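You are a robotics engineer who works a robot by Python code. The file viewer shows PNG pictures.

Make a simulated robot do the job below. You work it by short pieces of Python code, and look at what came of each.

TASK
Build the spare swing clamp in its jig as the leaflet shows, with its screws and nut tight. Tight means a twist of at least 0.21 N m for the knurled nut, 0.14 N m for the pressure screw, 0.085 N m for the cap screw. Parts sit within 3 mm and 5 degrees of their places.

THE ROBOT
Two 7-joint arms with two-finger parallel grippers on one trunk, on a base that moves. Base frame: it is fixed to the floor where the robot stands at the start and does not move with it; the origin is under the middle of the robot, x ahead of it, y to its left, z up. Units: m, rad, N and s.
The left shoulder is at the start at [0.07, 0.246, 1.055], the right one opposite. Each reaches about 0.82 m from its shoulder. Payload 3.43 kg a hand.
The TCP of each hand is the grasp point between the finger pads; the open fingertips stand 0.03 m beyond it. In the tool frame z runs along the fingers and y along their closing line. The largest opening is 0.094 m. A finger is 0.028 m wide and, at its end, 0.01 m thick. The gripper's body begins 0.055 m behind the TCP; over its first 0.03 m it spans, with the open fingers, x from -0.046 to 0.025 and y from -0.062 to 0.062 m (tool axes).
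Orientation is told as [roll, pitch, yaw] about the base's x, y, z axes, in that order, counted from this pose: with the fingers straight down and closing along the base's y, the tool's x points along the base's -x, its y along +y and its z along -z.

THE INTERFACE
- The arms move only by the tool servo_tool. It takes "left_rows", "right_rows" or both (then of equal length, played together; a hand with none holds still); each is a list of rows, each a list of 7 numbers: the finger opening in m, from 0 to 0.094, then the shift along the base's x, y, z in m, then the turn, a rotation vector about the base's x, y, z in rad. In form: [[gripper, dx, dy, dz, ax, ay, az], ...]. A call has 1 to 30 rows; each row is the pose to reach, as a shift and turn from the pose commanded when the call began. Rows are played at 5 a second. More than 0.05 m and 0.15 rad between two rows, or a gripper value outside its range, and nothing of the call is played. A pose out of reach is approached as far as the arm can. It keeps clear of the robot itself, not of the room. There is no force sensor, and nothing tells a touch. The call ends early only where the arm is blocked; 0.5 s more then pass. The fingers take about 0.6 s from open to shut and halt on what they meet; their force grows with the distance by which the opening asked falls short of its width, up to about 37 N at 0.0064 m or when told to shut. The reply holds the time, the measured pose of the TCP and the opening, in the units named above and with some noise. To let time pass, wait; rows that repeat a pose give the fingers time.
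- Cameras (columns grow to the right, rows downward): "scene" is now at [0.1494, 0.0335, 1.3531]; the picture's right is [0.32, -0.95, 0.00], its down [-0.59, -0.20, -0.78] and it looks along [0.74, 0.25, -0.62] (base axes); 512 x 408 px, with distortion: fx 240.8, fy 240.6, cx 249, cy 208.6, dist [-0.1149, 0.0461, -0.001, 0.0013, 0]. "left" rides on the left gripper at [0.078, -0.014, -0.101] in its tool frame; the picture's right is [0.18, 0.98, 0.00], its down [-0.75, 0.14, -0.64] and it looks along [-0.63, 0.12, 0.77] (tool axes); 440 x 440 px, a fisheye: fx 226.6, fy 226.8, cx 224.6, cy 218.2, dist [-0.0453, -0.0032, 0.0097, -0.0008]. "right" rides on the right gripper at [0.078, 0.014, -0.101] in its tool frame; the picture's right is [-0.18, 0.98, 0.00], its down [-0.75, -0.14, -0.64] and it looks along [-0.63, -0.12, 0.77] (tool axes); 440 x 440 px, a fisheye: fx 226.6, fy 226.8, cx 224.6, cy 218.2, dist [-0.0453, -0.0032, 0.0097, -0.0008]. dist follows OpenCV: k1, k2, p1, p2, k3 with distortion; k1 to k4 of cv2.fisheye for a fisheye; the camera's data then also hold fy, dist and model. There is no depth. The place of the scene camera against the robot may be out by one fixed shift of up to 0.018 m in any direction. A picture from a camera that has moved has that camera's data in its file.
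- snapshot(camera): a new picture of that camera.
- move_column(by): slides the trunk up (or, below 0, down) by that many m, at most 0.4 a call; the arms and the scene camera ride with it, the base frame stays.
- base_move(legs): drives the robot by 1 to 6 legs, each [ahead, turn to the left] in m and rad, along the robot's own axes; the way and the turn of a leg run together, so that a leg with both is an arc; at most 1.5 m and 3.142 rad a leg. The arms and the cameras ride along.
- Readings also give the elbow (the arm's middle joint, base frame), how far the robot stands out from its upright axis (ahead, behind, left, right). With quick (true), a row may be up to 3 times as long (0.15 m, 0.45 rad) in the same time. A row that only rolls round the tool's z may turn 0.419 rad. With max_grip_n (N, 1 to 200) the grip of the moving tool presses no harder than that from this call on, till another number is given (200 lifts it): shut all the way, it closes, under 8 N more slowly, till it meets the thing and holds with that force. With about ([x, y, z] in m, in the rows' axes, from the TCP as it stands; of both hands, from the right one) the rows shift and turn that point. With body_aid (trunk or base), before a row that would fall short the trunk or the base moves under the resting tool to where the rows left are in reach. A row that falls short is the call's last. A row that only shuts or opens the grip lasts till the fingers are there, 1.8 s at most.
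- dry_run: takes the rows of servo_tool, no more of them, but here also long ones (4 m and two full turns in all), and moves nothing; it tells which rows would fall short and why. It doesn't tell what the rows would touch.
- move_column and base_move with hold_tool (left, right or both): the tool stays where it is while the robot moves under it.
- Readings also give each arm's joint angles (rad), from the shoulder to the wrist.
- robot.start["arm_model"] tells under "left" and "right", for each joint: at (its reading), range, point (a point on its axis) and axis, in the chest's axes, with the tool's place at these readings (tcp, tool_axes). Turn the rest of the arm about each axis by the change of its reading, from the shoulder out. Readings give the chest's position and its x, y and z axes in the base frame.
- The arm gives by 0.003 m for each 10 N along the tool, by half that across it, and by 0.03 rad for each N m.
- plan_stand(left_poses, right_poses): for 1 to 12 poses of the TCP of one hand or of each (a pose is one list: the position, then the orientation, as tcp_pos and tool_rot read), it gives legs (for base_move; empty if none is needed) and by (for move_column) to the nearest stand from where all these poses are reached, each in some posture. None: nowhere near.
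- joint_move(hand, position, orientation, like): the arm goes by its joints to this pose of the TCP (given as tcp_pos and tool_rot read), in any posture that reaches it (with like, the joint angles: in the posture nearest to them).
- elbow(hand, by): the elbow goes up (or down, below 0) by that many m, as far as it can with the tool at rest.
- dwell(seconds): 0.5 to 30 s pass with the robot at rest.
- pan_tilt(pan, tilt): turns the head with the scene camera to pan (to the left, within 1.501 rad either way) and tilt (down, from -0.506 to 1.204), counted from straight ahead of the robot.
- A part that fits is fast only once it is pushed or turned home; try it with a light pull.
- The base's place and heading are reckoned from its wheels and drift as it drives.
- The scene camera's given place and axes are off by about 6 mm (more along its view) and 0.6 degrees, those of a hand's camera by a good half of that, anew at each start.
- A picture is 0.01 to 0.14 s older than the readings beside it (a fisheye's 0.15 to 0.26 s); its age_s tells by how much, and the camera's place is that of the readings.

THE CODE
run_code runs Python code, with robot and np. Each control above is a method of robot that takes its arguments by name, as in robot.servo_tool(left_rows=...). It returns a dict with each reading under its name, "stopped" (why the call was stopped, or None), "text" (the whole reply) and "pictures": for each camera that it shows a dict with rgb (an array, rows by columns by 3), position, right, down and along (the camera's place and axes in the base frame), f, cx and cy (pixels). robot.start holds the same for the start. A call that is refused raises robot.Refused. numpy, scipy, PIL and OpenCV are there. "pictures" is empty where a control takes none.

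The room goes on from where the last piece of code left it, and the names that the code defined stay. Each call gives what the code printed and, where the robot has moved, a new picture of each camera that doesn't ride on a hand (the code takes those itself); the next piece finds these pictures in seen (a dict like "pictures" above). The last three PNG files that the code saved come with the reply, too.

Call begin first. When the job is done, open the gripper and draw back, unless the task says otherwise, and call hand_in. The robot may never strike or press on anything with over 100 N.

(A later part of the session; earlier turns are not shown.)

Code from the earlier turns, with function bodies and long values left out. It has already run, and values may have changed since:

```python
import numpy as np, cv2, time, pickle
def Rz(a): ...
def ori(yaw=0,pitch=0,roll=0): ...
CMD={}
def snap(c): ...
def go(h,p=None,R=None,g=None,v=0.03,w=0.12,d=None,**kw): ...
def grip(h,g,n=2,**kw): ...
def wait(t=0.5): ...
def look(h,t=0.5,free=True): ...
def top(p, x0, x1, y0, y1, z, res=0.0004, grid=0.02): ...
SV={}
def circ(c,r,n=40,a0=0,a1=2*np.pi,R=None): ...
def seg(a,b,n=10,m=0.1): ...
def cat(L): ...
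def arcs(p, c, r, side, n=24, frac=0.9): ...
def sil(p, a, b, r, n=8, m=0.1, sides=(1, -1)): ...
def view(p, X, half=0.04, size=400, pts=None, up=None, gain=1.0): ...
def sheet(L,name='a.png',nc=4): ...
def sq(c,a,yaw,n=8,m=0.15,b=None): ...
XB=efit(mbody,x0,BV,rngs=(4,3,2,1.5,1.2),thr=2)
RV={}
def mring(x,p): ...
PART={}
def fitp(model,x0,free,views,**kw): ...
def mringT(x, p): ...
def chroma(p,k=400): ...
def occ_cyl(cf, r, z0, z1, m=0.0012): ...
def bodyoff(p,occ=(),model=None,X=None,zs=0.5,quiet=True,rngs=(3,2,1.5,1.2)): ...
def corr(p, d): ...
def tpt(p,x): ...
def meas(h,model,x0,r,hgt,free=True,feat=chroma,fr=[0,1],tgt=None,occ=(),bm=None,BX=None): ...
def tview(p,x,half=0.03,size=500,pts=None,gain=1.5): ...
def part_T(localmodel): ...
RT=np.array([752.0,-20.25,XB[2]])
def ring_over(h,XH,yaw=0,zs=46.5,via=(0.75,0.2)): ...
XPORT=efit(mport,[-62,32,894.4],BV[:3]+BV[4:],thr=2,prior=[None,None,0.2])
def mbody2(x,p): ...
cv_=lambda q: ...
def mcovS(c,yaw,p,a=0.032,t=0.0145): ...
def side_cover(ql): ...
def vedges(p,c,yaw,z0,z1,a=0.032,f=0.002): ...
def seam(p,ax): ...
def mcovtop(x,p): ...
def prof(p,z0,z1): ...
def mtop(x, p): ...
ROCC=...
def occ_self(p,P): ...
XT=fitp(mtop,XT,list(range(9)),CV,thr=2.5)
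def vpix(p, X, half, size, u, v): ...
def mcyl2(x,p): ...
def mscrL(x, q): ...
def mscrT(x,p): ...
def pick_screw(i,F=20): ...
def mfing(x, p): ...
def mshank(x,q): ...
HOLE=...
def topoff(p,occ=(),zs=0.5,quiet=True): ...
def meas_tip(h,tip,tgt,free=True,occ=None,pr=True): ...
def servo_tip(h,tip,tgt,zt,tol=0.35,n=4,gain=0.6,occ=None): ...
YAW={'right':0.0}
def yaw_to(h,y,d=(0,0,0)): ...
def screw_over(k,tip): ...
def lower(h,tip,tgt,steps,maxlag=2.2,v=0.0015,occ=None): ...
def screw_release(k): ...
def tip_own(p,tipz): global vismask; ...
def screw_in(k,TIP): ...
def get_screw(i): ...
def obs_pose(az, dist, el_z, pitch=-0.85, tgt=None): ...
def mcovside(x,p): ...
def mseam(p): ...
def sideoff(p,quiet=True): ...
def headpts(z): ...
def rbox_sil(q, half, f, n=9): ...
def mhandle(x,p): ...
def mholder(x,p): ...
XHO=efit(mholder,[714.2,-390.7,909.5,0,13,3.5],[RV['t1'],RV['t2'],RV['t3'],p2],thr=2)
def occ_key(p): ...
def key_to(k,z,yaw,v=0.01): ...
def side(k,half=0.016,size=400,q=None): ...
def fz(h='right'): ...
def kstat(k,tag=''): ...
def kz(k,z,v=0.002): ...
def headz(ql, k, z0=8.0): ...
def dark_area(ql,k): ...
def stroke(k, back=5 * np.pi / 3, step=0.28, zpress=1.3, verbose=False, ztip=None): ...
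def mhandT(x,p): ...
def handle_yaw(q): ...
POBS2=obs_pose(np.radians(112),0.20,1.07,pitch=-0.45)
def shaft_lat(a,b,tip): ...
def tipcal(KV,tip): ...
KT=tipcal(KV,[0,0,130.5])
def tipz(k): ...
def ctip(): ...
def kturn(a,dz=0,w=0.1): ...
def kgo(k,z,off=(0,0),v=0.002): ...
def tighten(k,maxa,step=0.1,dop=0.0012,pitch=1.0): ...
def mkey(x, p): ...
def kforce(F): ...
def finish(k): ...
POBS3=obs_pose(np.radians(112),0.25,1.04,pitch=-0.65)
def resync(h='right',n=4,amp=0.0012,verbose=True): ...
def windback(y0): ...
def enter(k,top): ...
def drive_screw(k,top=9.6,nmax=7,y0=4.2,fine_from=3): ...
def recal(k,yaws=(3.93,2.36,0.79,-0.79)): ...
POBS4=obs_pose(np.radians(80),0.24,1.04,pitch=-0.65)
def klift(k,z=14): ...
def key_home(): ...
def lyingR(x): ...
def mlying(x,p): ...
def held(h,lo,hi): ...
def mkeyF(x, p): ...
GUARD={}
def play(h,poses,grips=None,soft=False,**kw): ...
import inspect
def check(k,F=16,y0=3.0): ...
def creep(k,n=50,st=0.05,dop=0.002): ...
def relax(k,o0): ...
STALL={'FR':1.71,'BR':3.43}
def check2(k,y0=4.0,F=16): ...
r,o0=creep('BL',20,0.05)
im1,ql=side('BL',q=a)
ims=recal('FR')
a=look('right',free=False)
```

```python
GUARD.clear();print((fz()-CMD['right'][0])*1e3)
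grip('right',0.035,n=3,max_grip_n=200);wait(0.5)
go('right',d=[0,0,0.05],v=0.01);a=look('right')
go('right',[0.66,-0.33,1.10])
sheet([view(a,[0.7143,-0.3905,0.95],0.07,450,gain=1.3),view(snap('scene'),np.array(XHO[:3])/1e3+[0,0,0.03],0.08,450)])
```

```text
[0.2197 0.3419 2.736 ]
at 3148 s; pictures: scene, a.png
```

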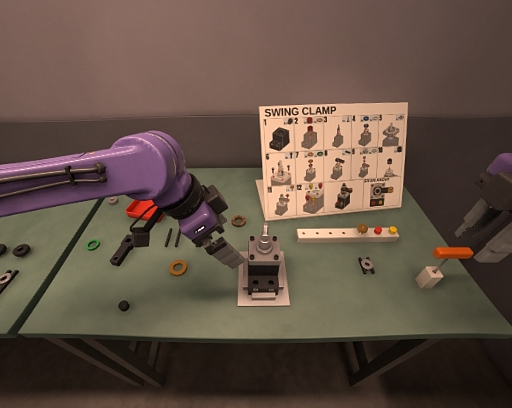

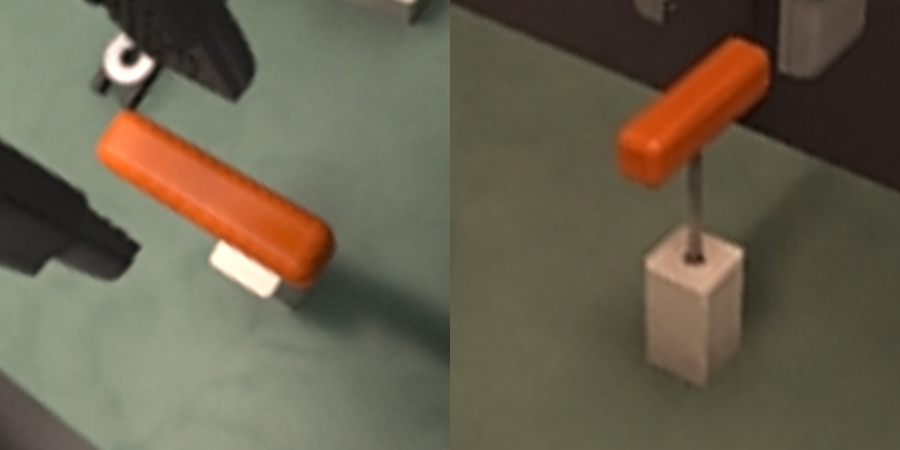

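```python
go('left',*POBS3);go('left',[0.72,0.2,1.05],ori(0));YAW['left']=0
import os;print(os.getcwd(),[f for f in os.listdir('.') if f.endswith('png')]);print(list(RV.keys()));print(list(SV.keys()))
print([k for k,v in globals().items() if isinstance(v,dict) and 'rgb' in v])
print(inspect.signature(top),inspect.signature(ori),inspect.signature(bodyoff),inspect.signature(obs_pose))
```

```text
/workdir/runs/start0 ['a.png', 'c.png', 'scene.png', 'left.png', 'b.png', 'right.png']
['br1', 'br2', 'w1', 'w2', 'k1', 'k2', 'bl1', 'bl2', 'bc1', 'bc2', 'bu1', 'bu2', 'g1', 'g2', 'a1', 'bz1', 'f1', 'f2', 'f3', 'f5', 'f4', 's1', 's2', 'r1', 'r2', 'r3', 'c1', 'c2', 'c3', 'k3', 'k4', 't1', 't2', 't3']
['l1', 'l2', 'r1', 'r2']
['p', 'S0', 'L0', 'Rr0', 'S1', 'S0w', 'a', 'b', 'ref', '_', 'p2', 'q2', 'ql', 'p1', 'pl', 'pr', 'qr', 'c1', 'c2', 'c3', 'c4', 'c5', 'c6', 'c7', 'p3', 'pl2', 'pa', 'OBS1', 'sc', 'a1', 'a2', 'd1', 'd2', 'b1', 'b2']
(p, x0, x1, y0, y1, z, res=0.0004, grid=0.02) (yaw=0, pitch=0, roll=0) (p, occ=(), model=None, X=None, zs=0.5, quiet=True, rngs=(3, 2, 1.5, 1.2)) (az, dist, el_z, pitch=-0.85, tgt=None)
at 3152 s; pictures: scene
```

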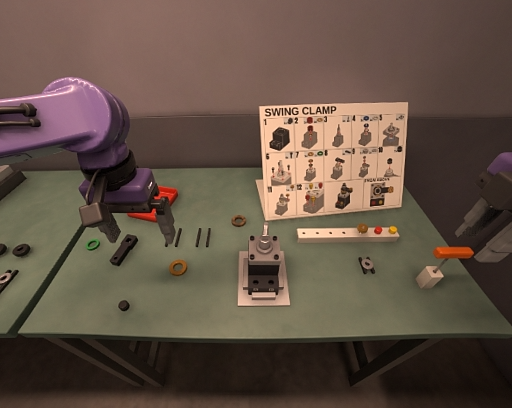

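```python
go('right',[0.72,-0.25,1.10],ori(0),g=0.094);YAW['right']=0
go('right',[0.88,-0.20,1.0],ori(0,-0.65),w=0.14);p1=look('right')
go('right',[0.90,-0.30,1.0],ori(0,-0.65),w=0.14);p2=look('right')
go('right',[0.87,-0.12,0.99],ori(0,-0.65),w=0.14);p3=look('right')
import cv2
def big(p,k=2): return cv2.resize(np.ascontiguousarray(p['rgb']),None,fx=k,fy=k,interpolation=cv2.INTER_CUBIC)
from PIL import Image
Image.fromarray(big(p1,3)).save('a.png');Image.fromarray(big(p2,3)).save('b.png');Image.fromarray(big(p3,3)).save('c.png')
LEAF=[p1,p2,p3]
```

```text
at 3162 s; pictures: scene, a.png, b.png, c.png
```

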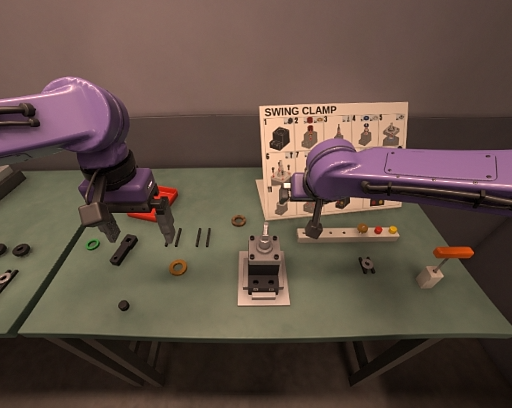

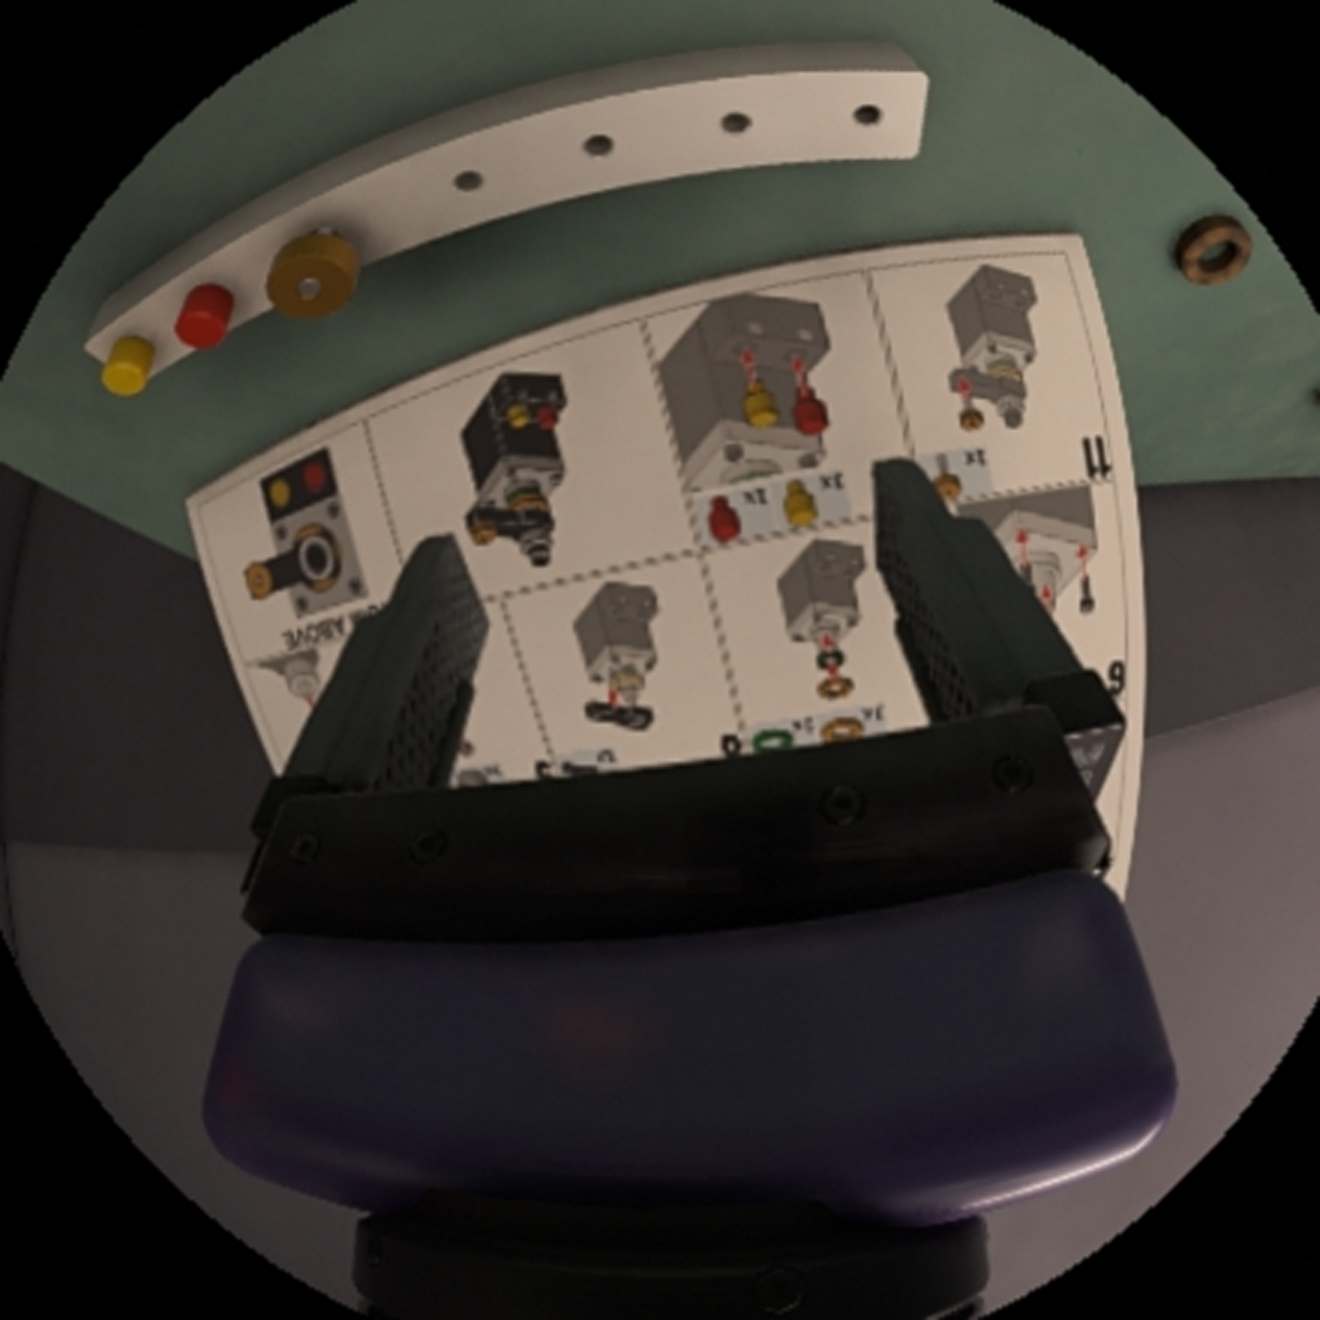

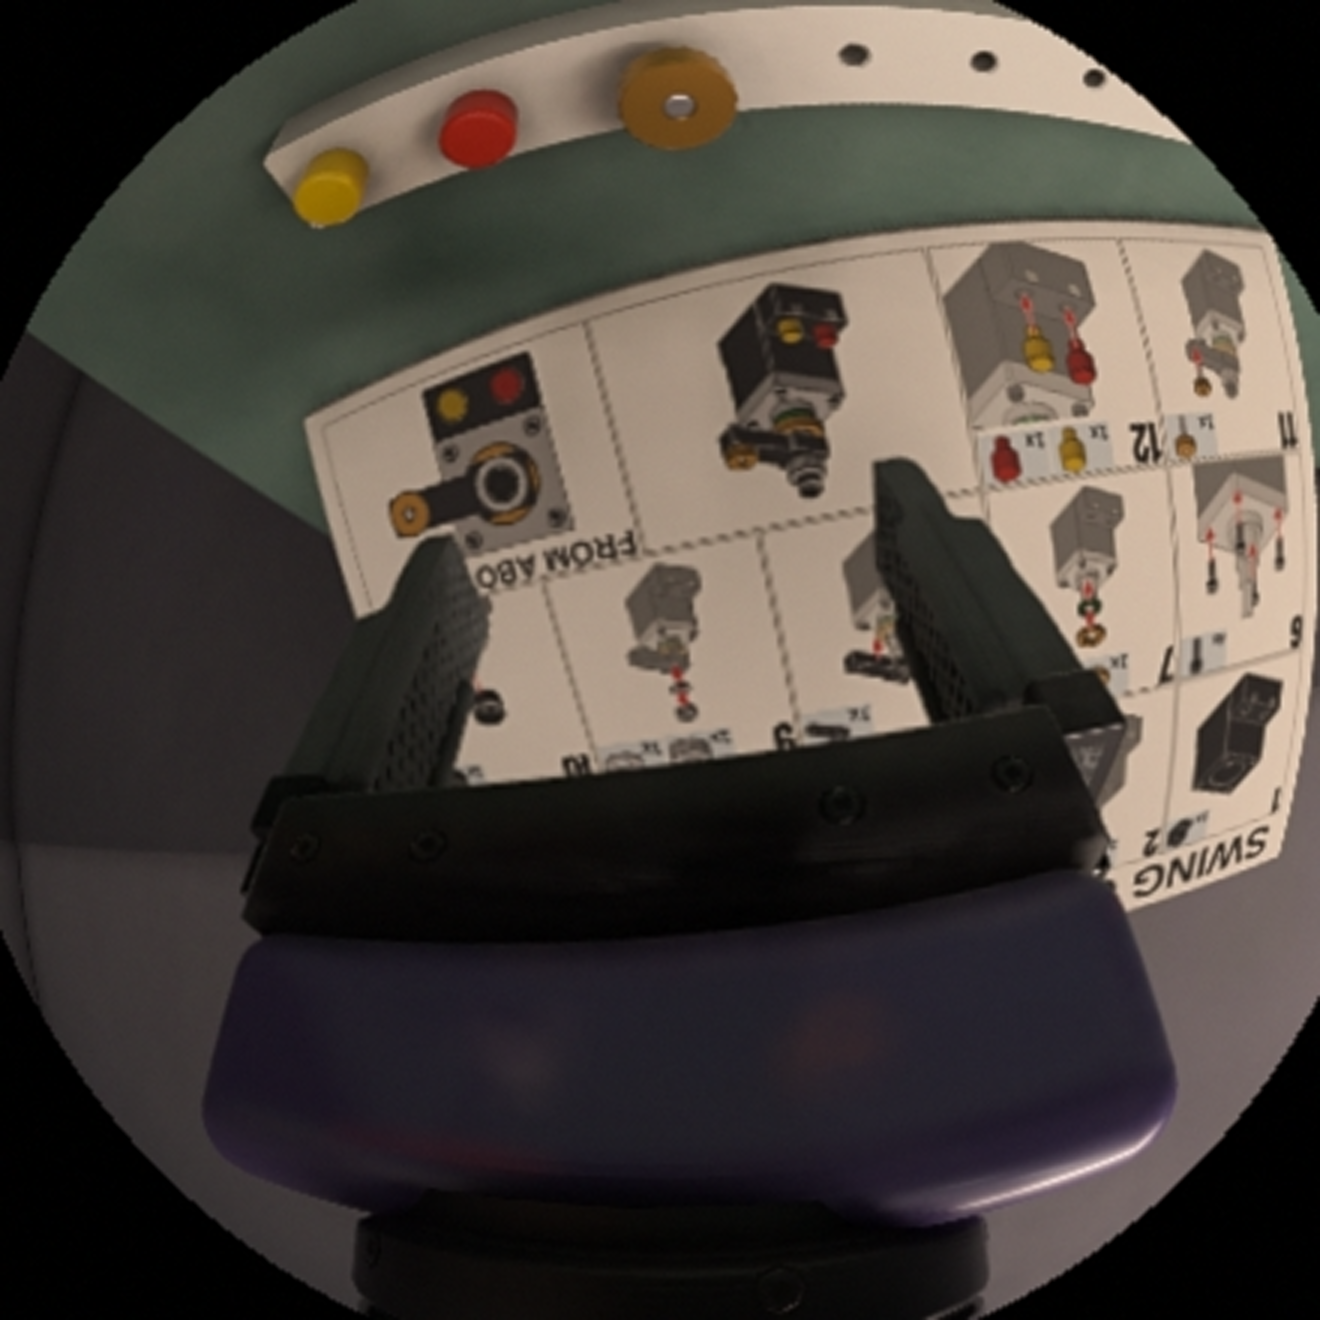

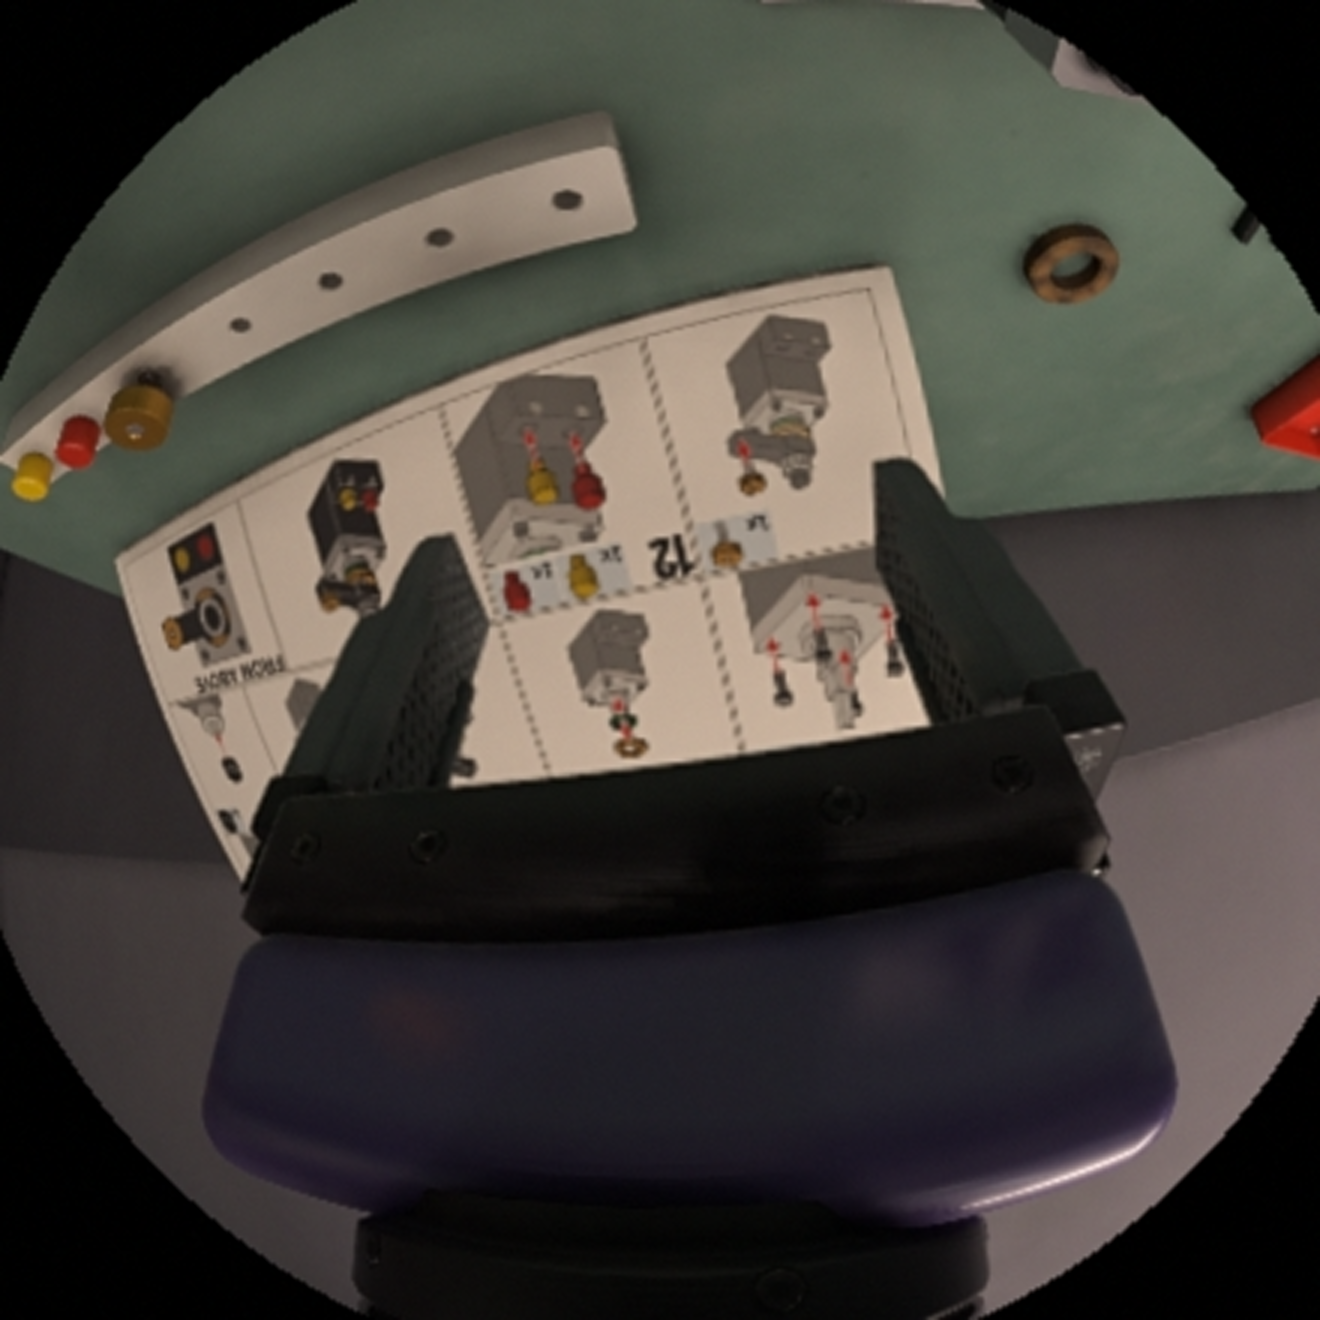

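```python
go('right',[0.80,-0.22,1.08],ori(0,-0.3),w=0.14);go('right',[0.68,-0.24,1.10],ori(0),w=0.14)
BM=mtop;BXX=XT
go('left',[0.80,0.40,1.02],ori(0),g=0.06)
go('left',[0.82,0.424,0.95],ori(0));p=look('left');x=fitp(mring,PART['green'],[0,1,2,4,5],[chroma(p),chroma(RV['g1']),chroma(RV['g2'])]);print(x)
sheet([view(p,[0.82,0.424,0.865],0.03,500,pts=mring(x,p)[0]),view(p,[0.82,0.424,0.865],0.03,500),view(p,[0.80,0.32,0.865],0.06,500,gain=2)])
```

```text
fit [820.6  424.38 867.66  16.34  11.39] med res 0.31 n 179 / 228
[820.6023 424.3788 867.6578 861.1258  16.3393  11.3949]
at 3170 s; pictures: scene, a.png
```

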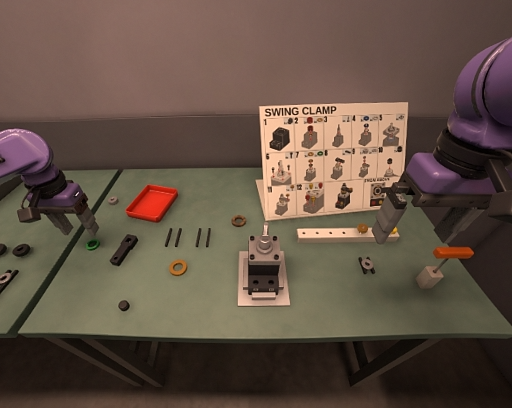

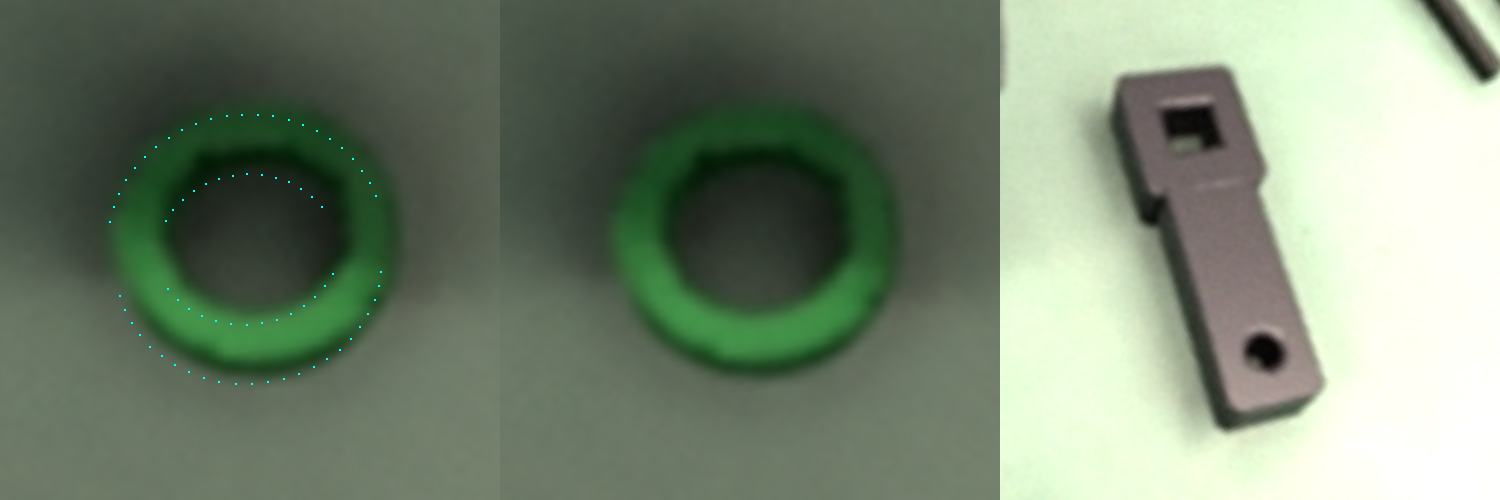

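```python
def ltor(s,p,c=(0,0,0)):
    Rm,r=s[0]/1e3,s[1]/1e3;c=np.array(c,float);th=np.linspace(0,2*np.pi,40,endpoint=False)
    C=c+np.c_[Rm*np.cos(th),Rm*np.sin(th),0*th+r];T=np.c_[-np.sin(th),np.cos(th),0*th]
    v=C-np.array(p['position']);n=np.cross(T,v);n/=np.linalg.norm(n,axis=1)[:,None]
    return np.r_[C+r*n,C-r*n],np.r_[T,T]
def mtor(x,p): return ltor(x[3:],p,np.array(x[:3])/1e3)
def mtorT(x,p): return part_T(ltor)(p)(x,p)
pA=p
go('left',[0.82,0.424,0.925],ori(1.2));pB=look('left')
for V in([pA],[pB],[pA,pB]):
    x=fitp(mtor,[821.8,423.2,861,14.2,2.8],[0,1,3,4],[chroma(q) for q in V])
XG=x
sheet([view(q,[0.82,0.424,0.865],0.03,500,pts=mtor(x,q)[0]) for q in(pA,pB)])
```

```text
fit [822.39 423.39  13.62   3.59] med res 0.19 n 80 / 80
fit [821.91 424.32  14.04   3.41] med res 0.19 n 80 / 80
fit [822.28 423.62  13.74   3.58] med res 0.34 n 159 / 160
at 3173 s; pictures: scene, a.png
```

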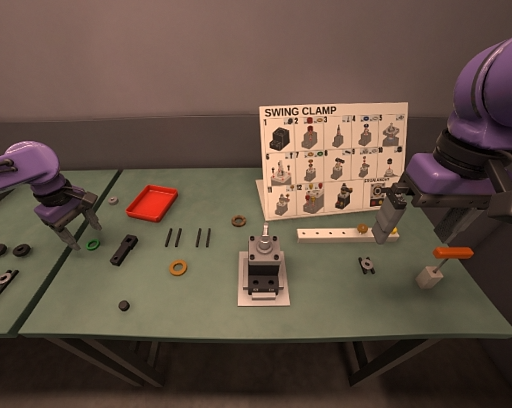

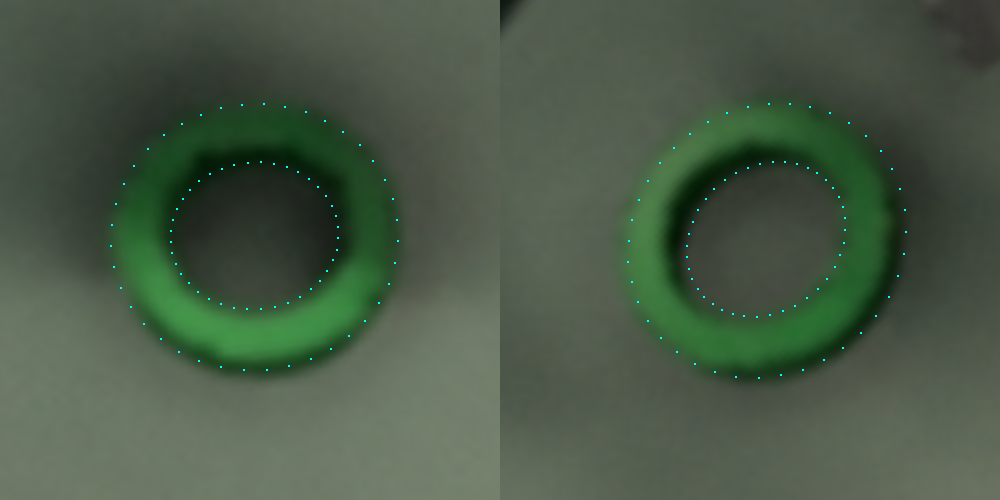

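```python
h='left';c=XG[:2]/1e3;tipz=0.8616
def tipzf(k): return (fz()[2]-HOLE[k][2])*1e3-KT[2]
go(h,[c[0],c[1],0.925],ori(0),g=0.052);go(h,[c[0],c[1],tipz+0.034],v=0.01)
p=look(h);x=fitp(mtor,XG,[0,1],[chroma(p)])
e=np.r_[x[:2]/1e3-p['fp'][:2],tipz+0.03-p['fp'][2]];print('corr',e*1e3)
go(h,d=e,v=0.002,g=0.042)
grip(h,0.0,n=6,max_grip_n=10);p=look(h,free=False);print('closed',p['open'],p['fp']*1e3)
xa=fitp(mtorT,[0,0,p['fp'][2]*1e3-861,0,0,XG[3],XG[4]],[0,1],[chroma(p)])
go(h,d=[0,0,0.015],v=0.005);go(h,d=[0,0,0.03]);p2=look(h);xb=fitp(mtorT,xa,[0,1],[chroma(p2)]);print('open',p2['open'])
sheet([tview(q,[0,0,30],0.03,500,pts=mtorT(x,q)[0]) for q,x in((p,xa),(p2,xb))]);tipz=tipzf
```

```text
fit [822.15 423.81] med res 0.40 n 77 / 80
corr [-0.1758  0.4048 -3.4417]
closed 0.033 [822.2142 423.5194 891.7961]
fit [0.27 0.05] med res 0.40 n 66 / 80
fit [0.42 0.34] med res 0.40 n 53 / 80
open 0.033
at 3183 s; pictures: scene, a.png
```

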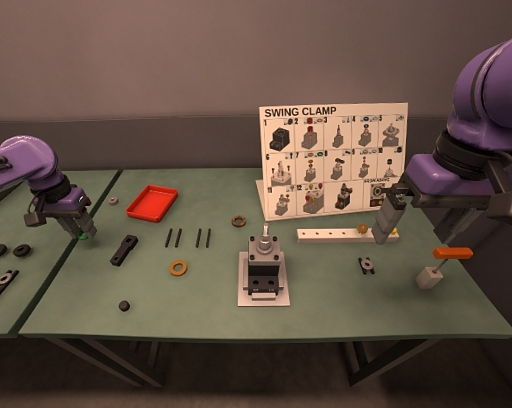

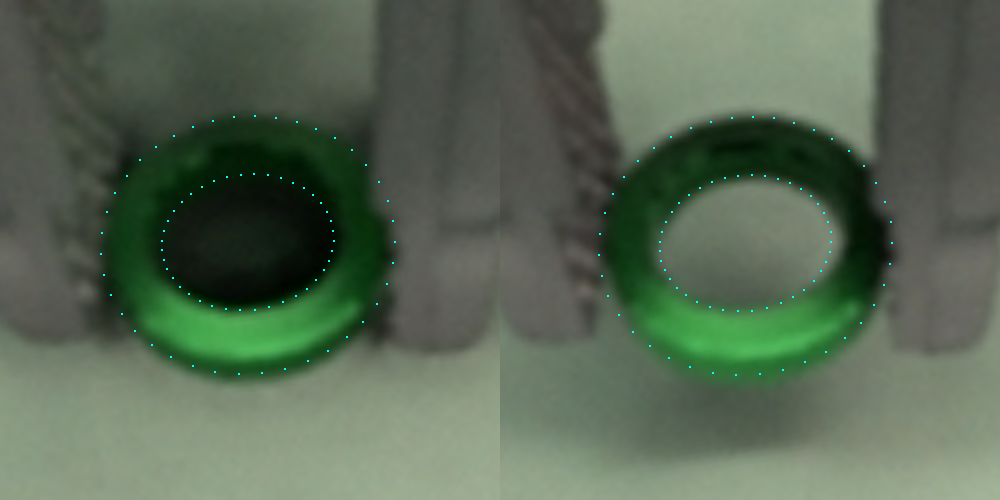

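```python
XH=np.array([0.35,0.1,30.8,0,0,16.8,11.2,6.2]);GUARD['left']=(0.031,0.035)
q,x,e=ring_over('left',XH)
xb=fitp(mtorT,xa,[0,1],[chroma(q)])
sheet([tview(q,[0,0,30],0.03,500,pts=mtorT(xa,q)[0]),tview(q,[0,0,30],0.05,500,gain=1.5)])
```

```text
inhand [ 0.35  0.1  30.8 ] d [  1.27  -1.47  -2.95 -27.55] err [-1.91  1.16 95.63] rpy [ 3.  -0.1 29.8] cmd [ 752.    -20.25 1060.  ]
inhand [ 0.35  0.1  30.8 ] d [  0.74  -1.47  -0.14 -32.96] err [ 0.8   0.78 45.26] rpy [ 2.7  0.5 34.9] cmd [ 753.91  -21.41 1011.87]
inhand [ 0.35  0.1  30.8 ] d [  0.75  -1.75   0.19 -33.94] err [ 0.13 -0.   45.8 ] rpy [ 2.7  1.  35.4] cmd [ 753.43  -21.87 1012.61]
fit [ 0.79 -0.32] med res 0.30 n 51 / 80
at 3194 s; pictures: scene, a.png
```

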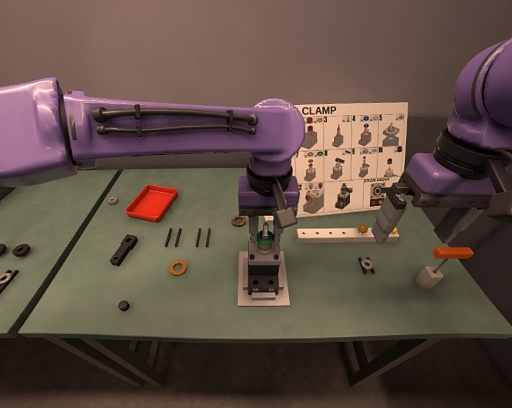

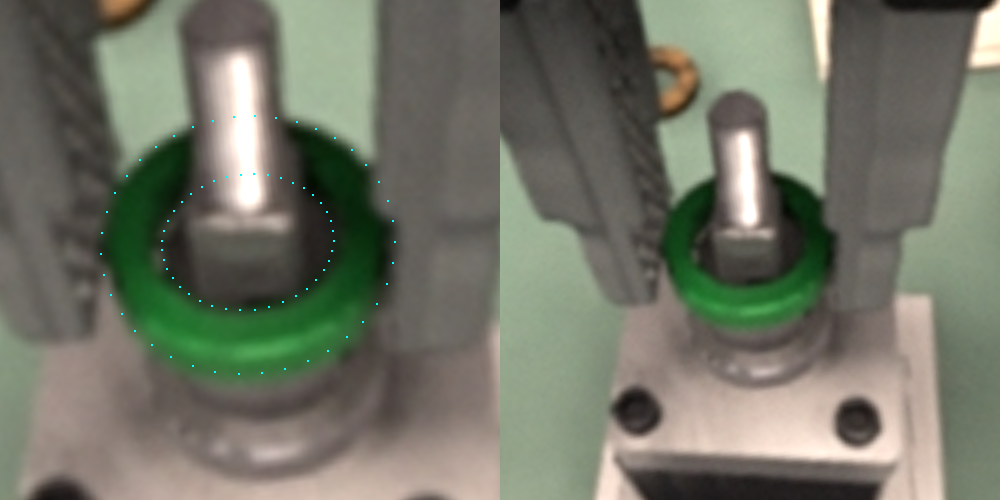

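```python
p=look('left',free=False);print(XT,XB)
d=topoff(p,[occ_cyl(tpt(p,XH),0.017,0,0.007)]);q=corr(p,d);print(d)
sheet([view(p,[0.745,-0.02,0.93],0.075,800,pts=mtop(XT,p)[0]),view(q,[0.745,-0.02,0.93],0.075,800,pts=mtop(XT,q)[0])])
```

```text
[  0.       0.       0.       0.       0.       0.     950.1521  32.0583   3.7272] [752.4104 -20.3673 935.8074   6.8649  31.9182  20.4087  23.9926   3.2886 921.7705   5.8123 -47.8193  16.2594 894.3816   5.8497]
[  0.387   -1.1662   1.5278 -20.7181]
at 3194 s; pictures: scene, a.png
```

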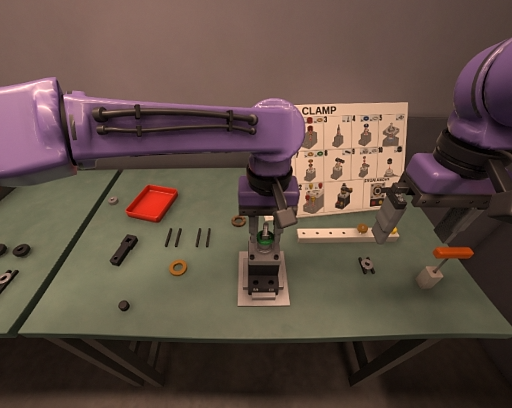

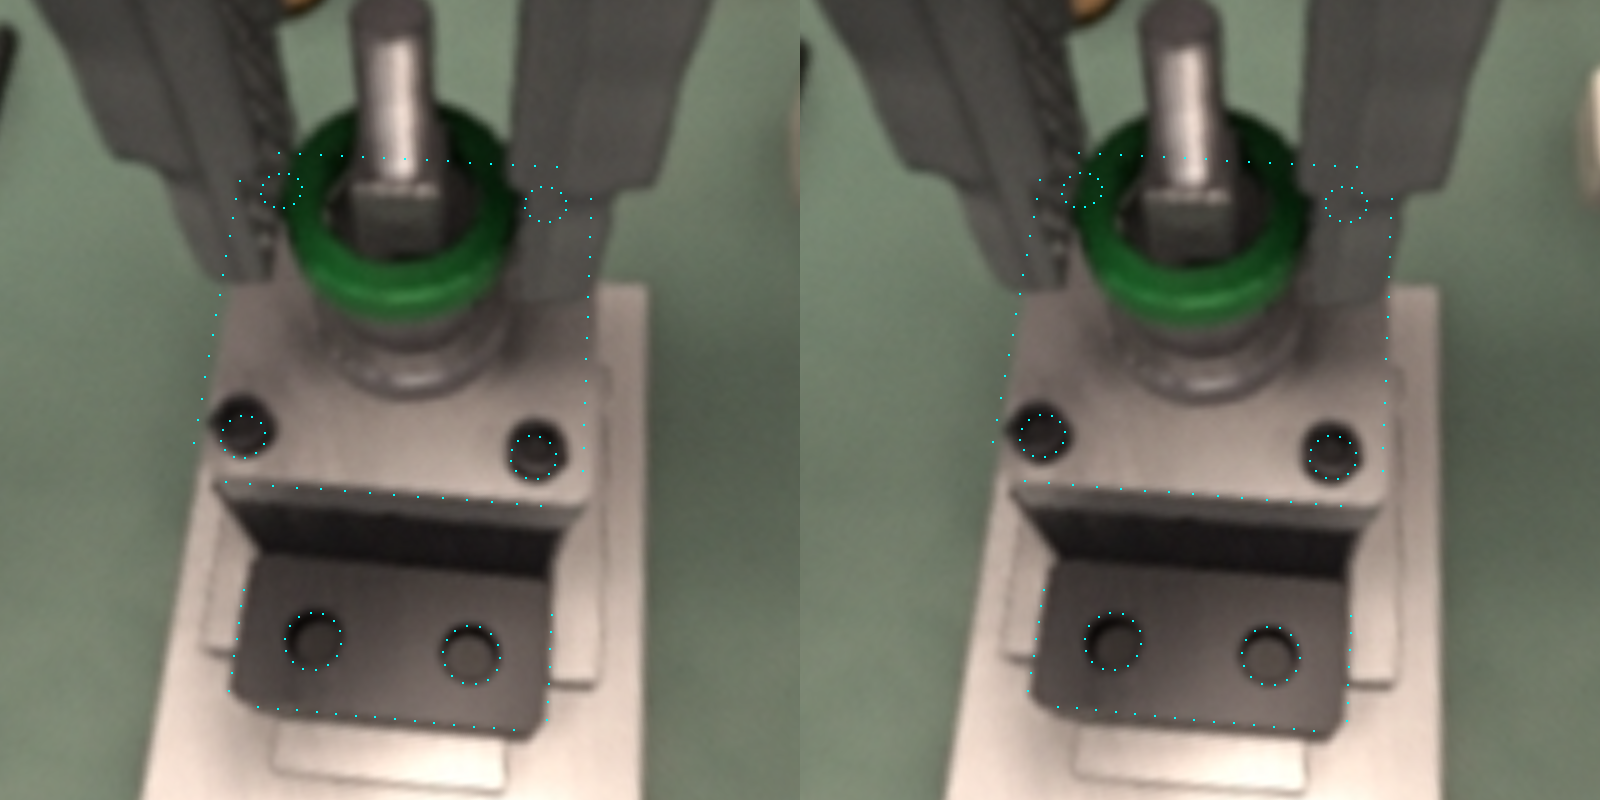

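```python
def tor_down(h,steps):
    ims=[]
    for dz in steps:
        go(h,d=[0,0,dz/1e3],v=0.002 if dz>-5 else 0.003)
        q,x,e=meas(h,mringT,XH,XH[5]/1e3,XH[7]/1e3,fr=[],tgt=RT,occ=ROCC,free=False,bm=BM,BX=BXX)
        xx=fitp(mtorT,xa,[0,1],[chroma(q)],quiet=True);lag=(fz(h)[2]-CMD[h][0][2])*1e3;print(xx[:2],'lag %.1f'%lag,'z %.1f'%(fz(h)[2]*1e3-XH[2]));ims.append(tview(q,[0,0,30],0.03,300,pts=mtorT(xa,q)[0]))
        if abs(xx[0]-xa[0])>1.5 or lag>2.2: break
    sheet(ims,nc=6)
tor_down('left',[-2,-2,-2,-3,-5,-5])
```

```text
inhand [ 0.35  0.1  30.8 ] d [  0.83  -2.01  -0.15 -35.02] err [ 0.38 -0.08 43.85] rpy [ 2.6 -0.  36.6] cmd [ 753.43  -21.87 1010.61]
[ 0.6982 -0.0467] lag 0.5 z 980.3
inhand [ 0.35  0.1  30.8 ] d [  0.46  -1.2   -0.22 -37.87] err [ 0.76 -0.16 41.02] rpy [ 3.5  0.7 40.4] cmd [ 753.43  -21.87 1008.61]
[0.9554 0.0792] lag -0.7 z 977.1
inhand [ 0.35  0.1  30.8 ] d [  0.76  -1.26  -0.08 -31.66] err [ 0.83 -0.3  39.82] rpy [ 3.3  0.4 34.8] cmd [ 753.43  -21.87 1006.61]
[ 1.242  -0.0441] lag 0.4 z 976.2
inhand [ 0.35  0.1  30.8 ] d [  0.72  -1.64  -0.07 -32.99] err [ 0.62 -0.32 36.64] rpy [ 3.3  0.2 35.2] cmd [ 753.43  -21.87 1003.61]
[ 0.6607 -0.0958] lag 0.0 z 972.8
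inhand [ 0.35  0.1  30.8 ] d [  0.56  -1.45  -0.13 -29.04] err [ 0.8  -0.42 31.91] rpy [ 3.   0.5 31.1] cmd [753.43 -21.87 998.61]
[0.9369 0.1514] lag 0.1 z 967.9
inhand [ 0.35  0.1  30.8 ] d [  0.47  -1.46  -0.54 -35.09] err [ 0.42 -0.45 27.27] rpy [ 3.7  1.  37.5] cmd [753.43 -21.87 993.61]
[ 0.7637 -0.5654] lag 0.1 z 962.9
at 3202 s; pictures: scene, a.png
```

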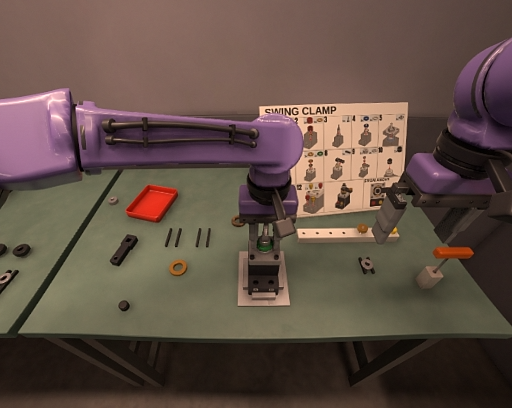

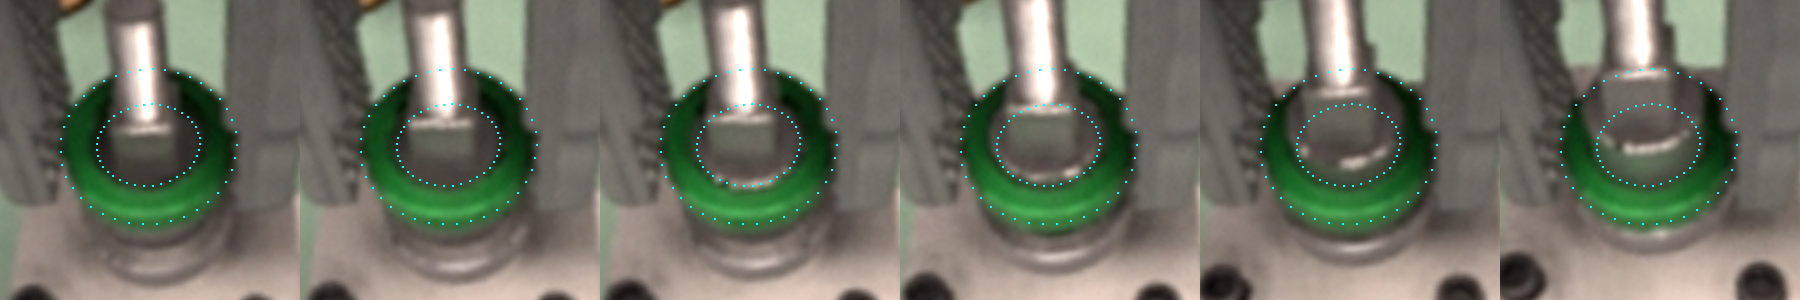

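```python
tor_down('left',[-2.5,-1.5,-1,-1])
```

```text
inhand [ 0.35  0.1  30.8 ] d [  0.01  -1.54  -0.21 -34.55] err [ 0.4  -0.23 24.59] rpy [ 3.1 -1.  36.7] cmd [753.43 -21.87 991.11]
[ 0.6529 -0.1111] lag 0.5 z 960.8
inhand [ 0.35  0.1  30.8 ] d [ -0.12  -1.74  -0.01 -28.56] err [ 0.24 -0.42 23.88] rpy [ 2.5 -0.6 31.5] cmd [753.43 -21.87 989.61]
[0.3437 0.1486] lag 1.5 z 960.3
inhand [ 0.35  0.1  30.8 ] d [-0.69 -0.31  0.19  1.56] err [ 0.53 -1.92 23.54] rpy [ 2.5 -0.5  1.3] cmd [753.43 -21.87 988.61]
[0.4614 0.239 ] lag 2.5 z 960.3
at 3205 s; pictures: scene, a.png
```

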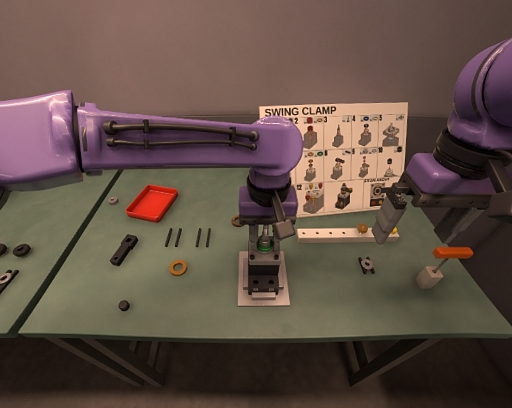

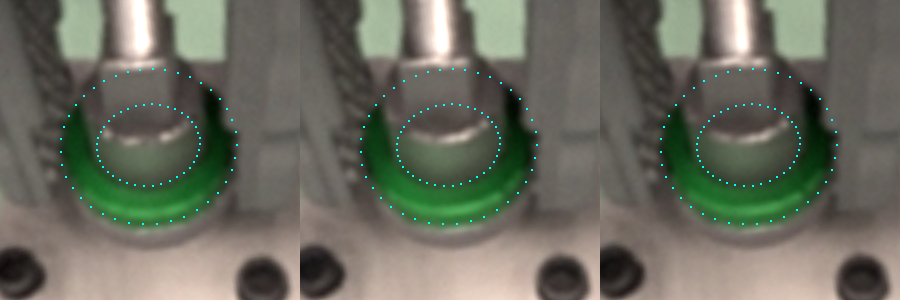

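```python
GUARD.clear();h='left'
go(h,d=[0,0,0.0015],v=0.002);grip(h,0.05,n=3);go(h,d=[0,0,0.03],v=0.01,g=0.07);pa=look(h)
go(h,[0.752,-0.02,1.075]);pb=look(h)
go(h,[0.735,0.10,1.075],g=0.094);go(h,*POBS3);pc=look(h);go(h,*POBS4);pd=look(h)
sheet([view(p_,[0.75,-0.02,0.965],0.05,450,gain=1.3) for p_ in(pa,pb,pc,pd)])
for p_ in(pa,pb): print(topoff(p_,[occ_cyl(np.array([0.752,-0.02,0.96]),0.018,0,0.007)]))
```

```text
[  0.3143  -1.4103   0.3115 -18.3354]
[  1.0549  -1.9662  -0.5923 -29.2984]
at 3217 s; pictures: scene, a.png
```

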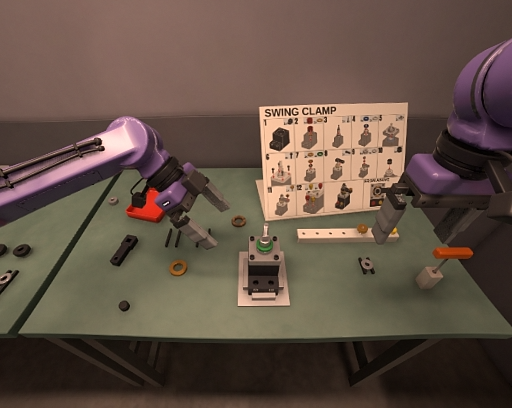

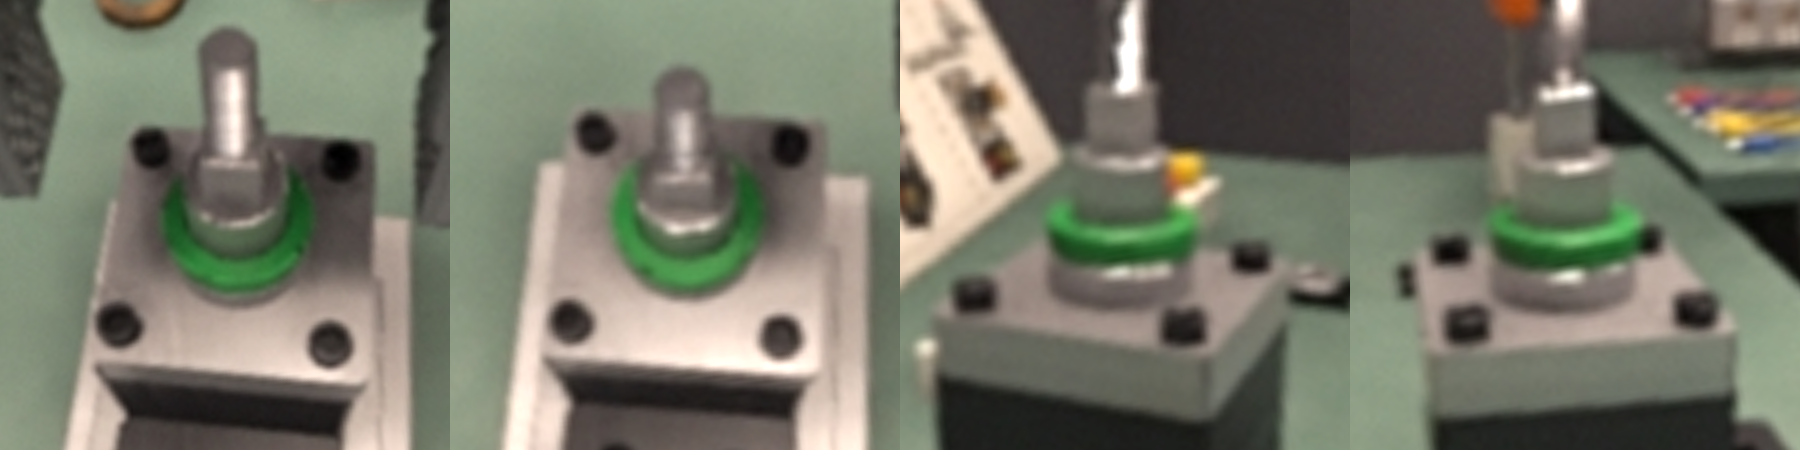

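```python
go(h,[0.76,0.10,1.085]);VV=[pb]
for yw in(-1.5,-3.0,1.2):
    if yw==1.2: go(h,[0.752,-0.02,1.075],ori(-1.0))
    go(h,[0.752,-0.02,1.075],ori(yw) if yw!=-3.0 else ori(-2.9),w=0.14);VV.append(look(h))
go(h,[0.752,0.1,1.08],ori(0))
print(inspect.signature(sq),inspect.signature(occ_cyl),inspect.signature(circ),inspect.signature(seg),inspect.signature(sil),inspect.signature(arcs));print(ROCC)
for p_ in VV: print(topoff(p_,[occ_cyl(np.array([0.752,-0.02,0.96]),0.018,0,0.007)]))
sheet([view(p_,[0.745,-0.02,0.965],0.06,450,gain=1.3,pts=mtop(XT,p_)[0]) for p_ in VV])
```

```text
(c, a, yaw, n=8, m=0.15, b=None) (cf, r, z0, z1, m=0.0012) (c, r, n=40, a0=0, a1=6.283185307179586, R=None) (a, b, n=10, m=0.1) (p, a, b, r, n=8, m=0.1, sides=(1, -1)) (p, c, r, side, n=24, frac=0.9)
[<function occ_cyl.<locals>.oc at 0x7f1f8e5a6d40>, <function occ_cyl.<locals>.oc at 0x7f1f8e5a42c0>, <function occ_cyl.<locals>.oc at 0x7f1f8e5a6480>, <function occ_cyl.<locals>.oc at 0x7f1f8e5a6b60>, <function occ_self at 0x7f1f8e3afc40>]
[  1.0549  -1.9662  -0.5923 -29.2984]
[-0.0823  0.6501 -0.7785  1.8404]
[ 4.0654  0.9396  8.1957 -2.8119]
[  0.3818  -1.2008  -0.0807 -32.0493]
at 3234 s; pictures: scene, a.png
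```

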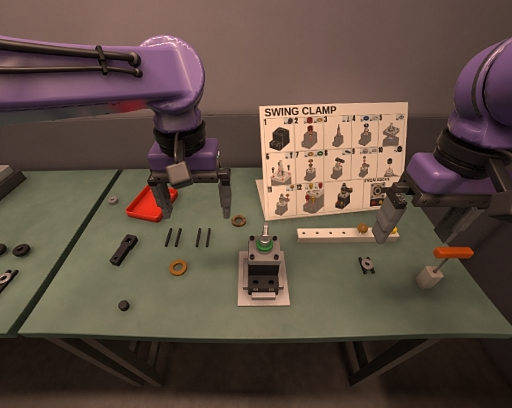

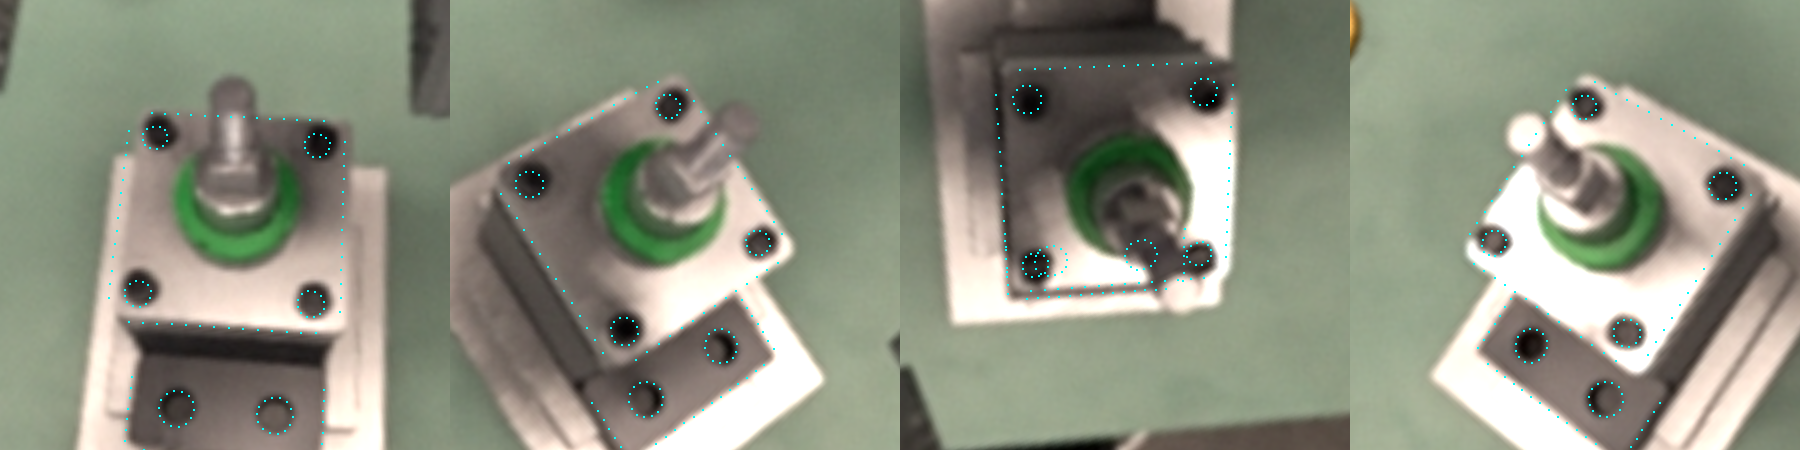

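```python
def mports(x,p):
    cb=np.r_[XB[:2]+x[:2],0]/1e3;R=Rz((XB[3]+x[2])/1e3)
    L=[circ(cb+R@[XB[10]/1e3,j*XB[11]/1e3,XB[12]/1e3],XB[13]/1e3,14) for j in(1,-1)]
    xf,w,zt=XPORT/1e3;c=cb+[0,0,zt]
    L+=[seg(c+R@[xf,-w,0],c+R@[xf,w,0],14)]+[seg(c+R@[xf,s_*w,0],c+R@[-0.036,s_*w,0],7) for s_ in(1,-1)]
    return cat(L)
def mcov(x,p):
    cc=np.r_[XB[:2]+x[:2],x[3]]/1e3;yc=(XB[3]+x[2])/1e3;R=Rz(yc)
    L=[sq(cc,x[4]/1e3,yc,14,0.1)]
    for i in(1,-1):
        for j in(1,-1):
            c=cc+R@[i*.024,j*.024,0];L+=[arcs(p,c+[0,0,x[6]/1e3],x[5]/1e3,-1,8),arcs(p,c,x[5]/1e3,1,8)]
    return cat(L)
ims=[]
for p_ in VV+[pa]:
    a_=fitp(mports,[0,0,0],[0,1,2],[p_]);b_=fitp(mcov,[0,0,0,950.15,32.06,4.5,5.7],[0,1,2],[p_],rngs=(5,3,2,1.5))
    ims.append(view(p_,[0.735,-0.02,0.94],0.065,600,gain=1.3,pts=np.r_[mports(a_,p_)[0],mcov(b_,p_)[0]]))
sheet(ims,nc=3);print(XPORT)
```

```text
fit [ -0.21  -3.33 -59.59] med res 0.27 n 53 / 56
fit [  0.77  -1.43 -17.99] med res 0.28 n 115 / 120
fit [ -0.08  -0.59 -22.78] med res 0.10 n 56 / 56
fit [ -0.18   0.09 -16.77] med res 0.33 n 116 / 120
fit [-0.36  0.13 -9.51] med res 0.18 n 40 / 56
fit [-0.01 -0.37 -8.38] med res 0.42 n 113 / 120
fit [  0.35  -0.27 -16.54] med res 0.12 n 56 / 56
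fit [  0.38  -1.07 -11.09] med res 0.33 n 116 / 120
fit [ 0.18 -0.73 -6.69] med res 0.22 n 56 / 56
fit [  0.03  -1.11 -20.22] med res 0.30 n 115 / 120
[-61.7768  32.0224 895.0104]
at 3234 s; pictures: a.png
```

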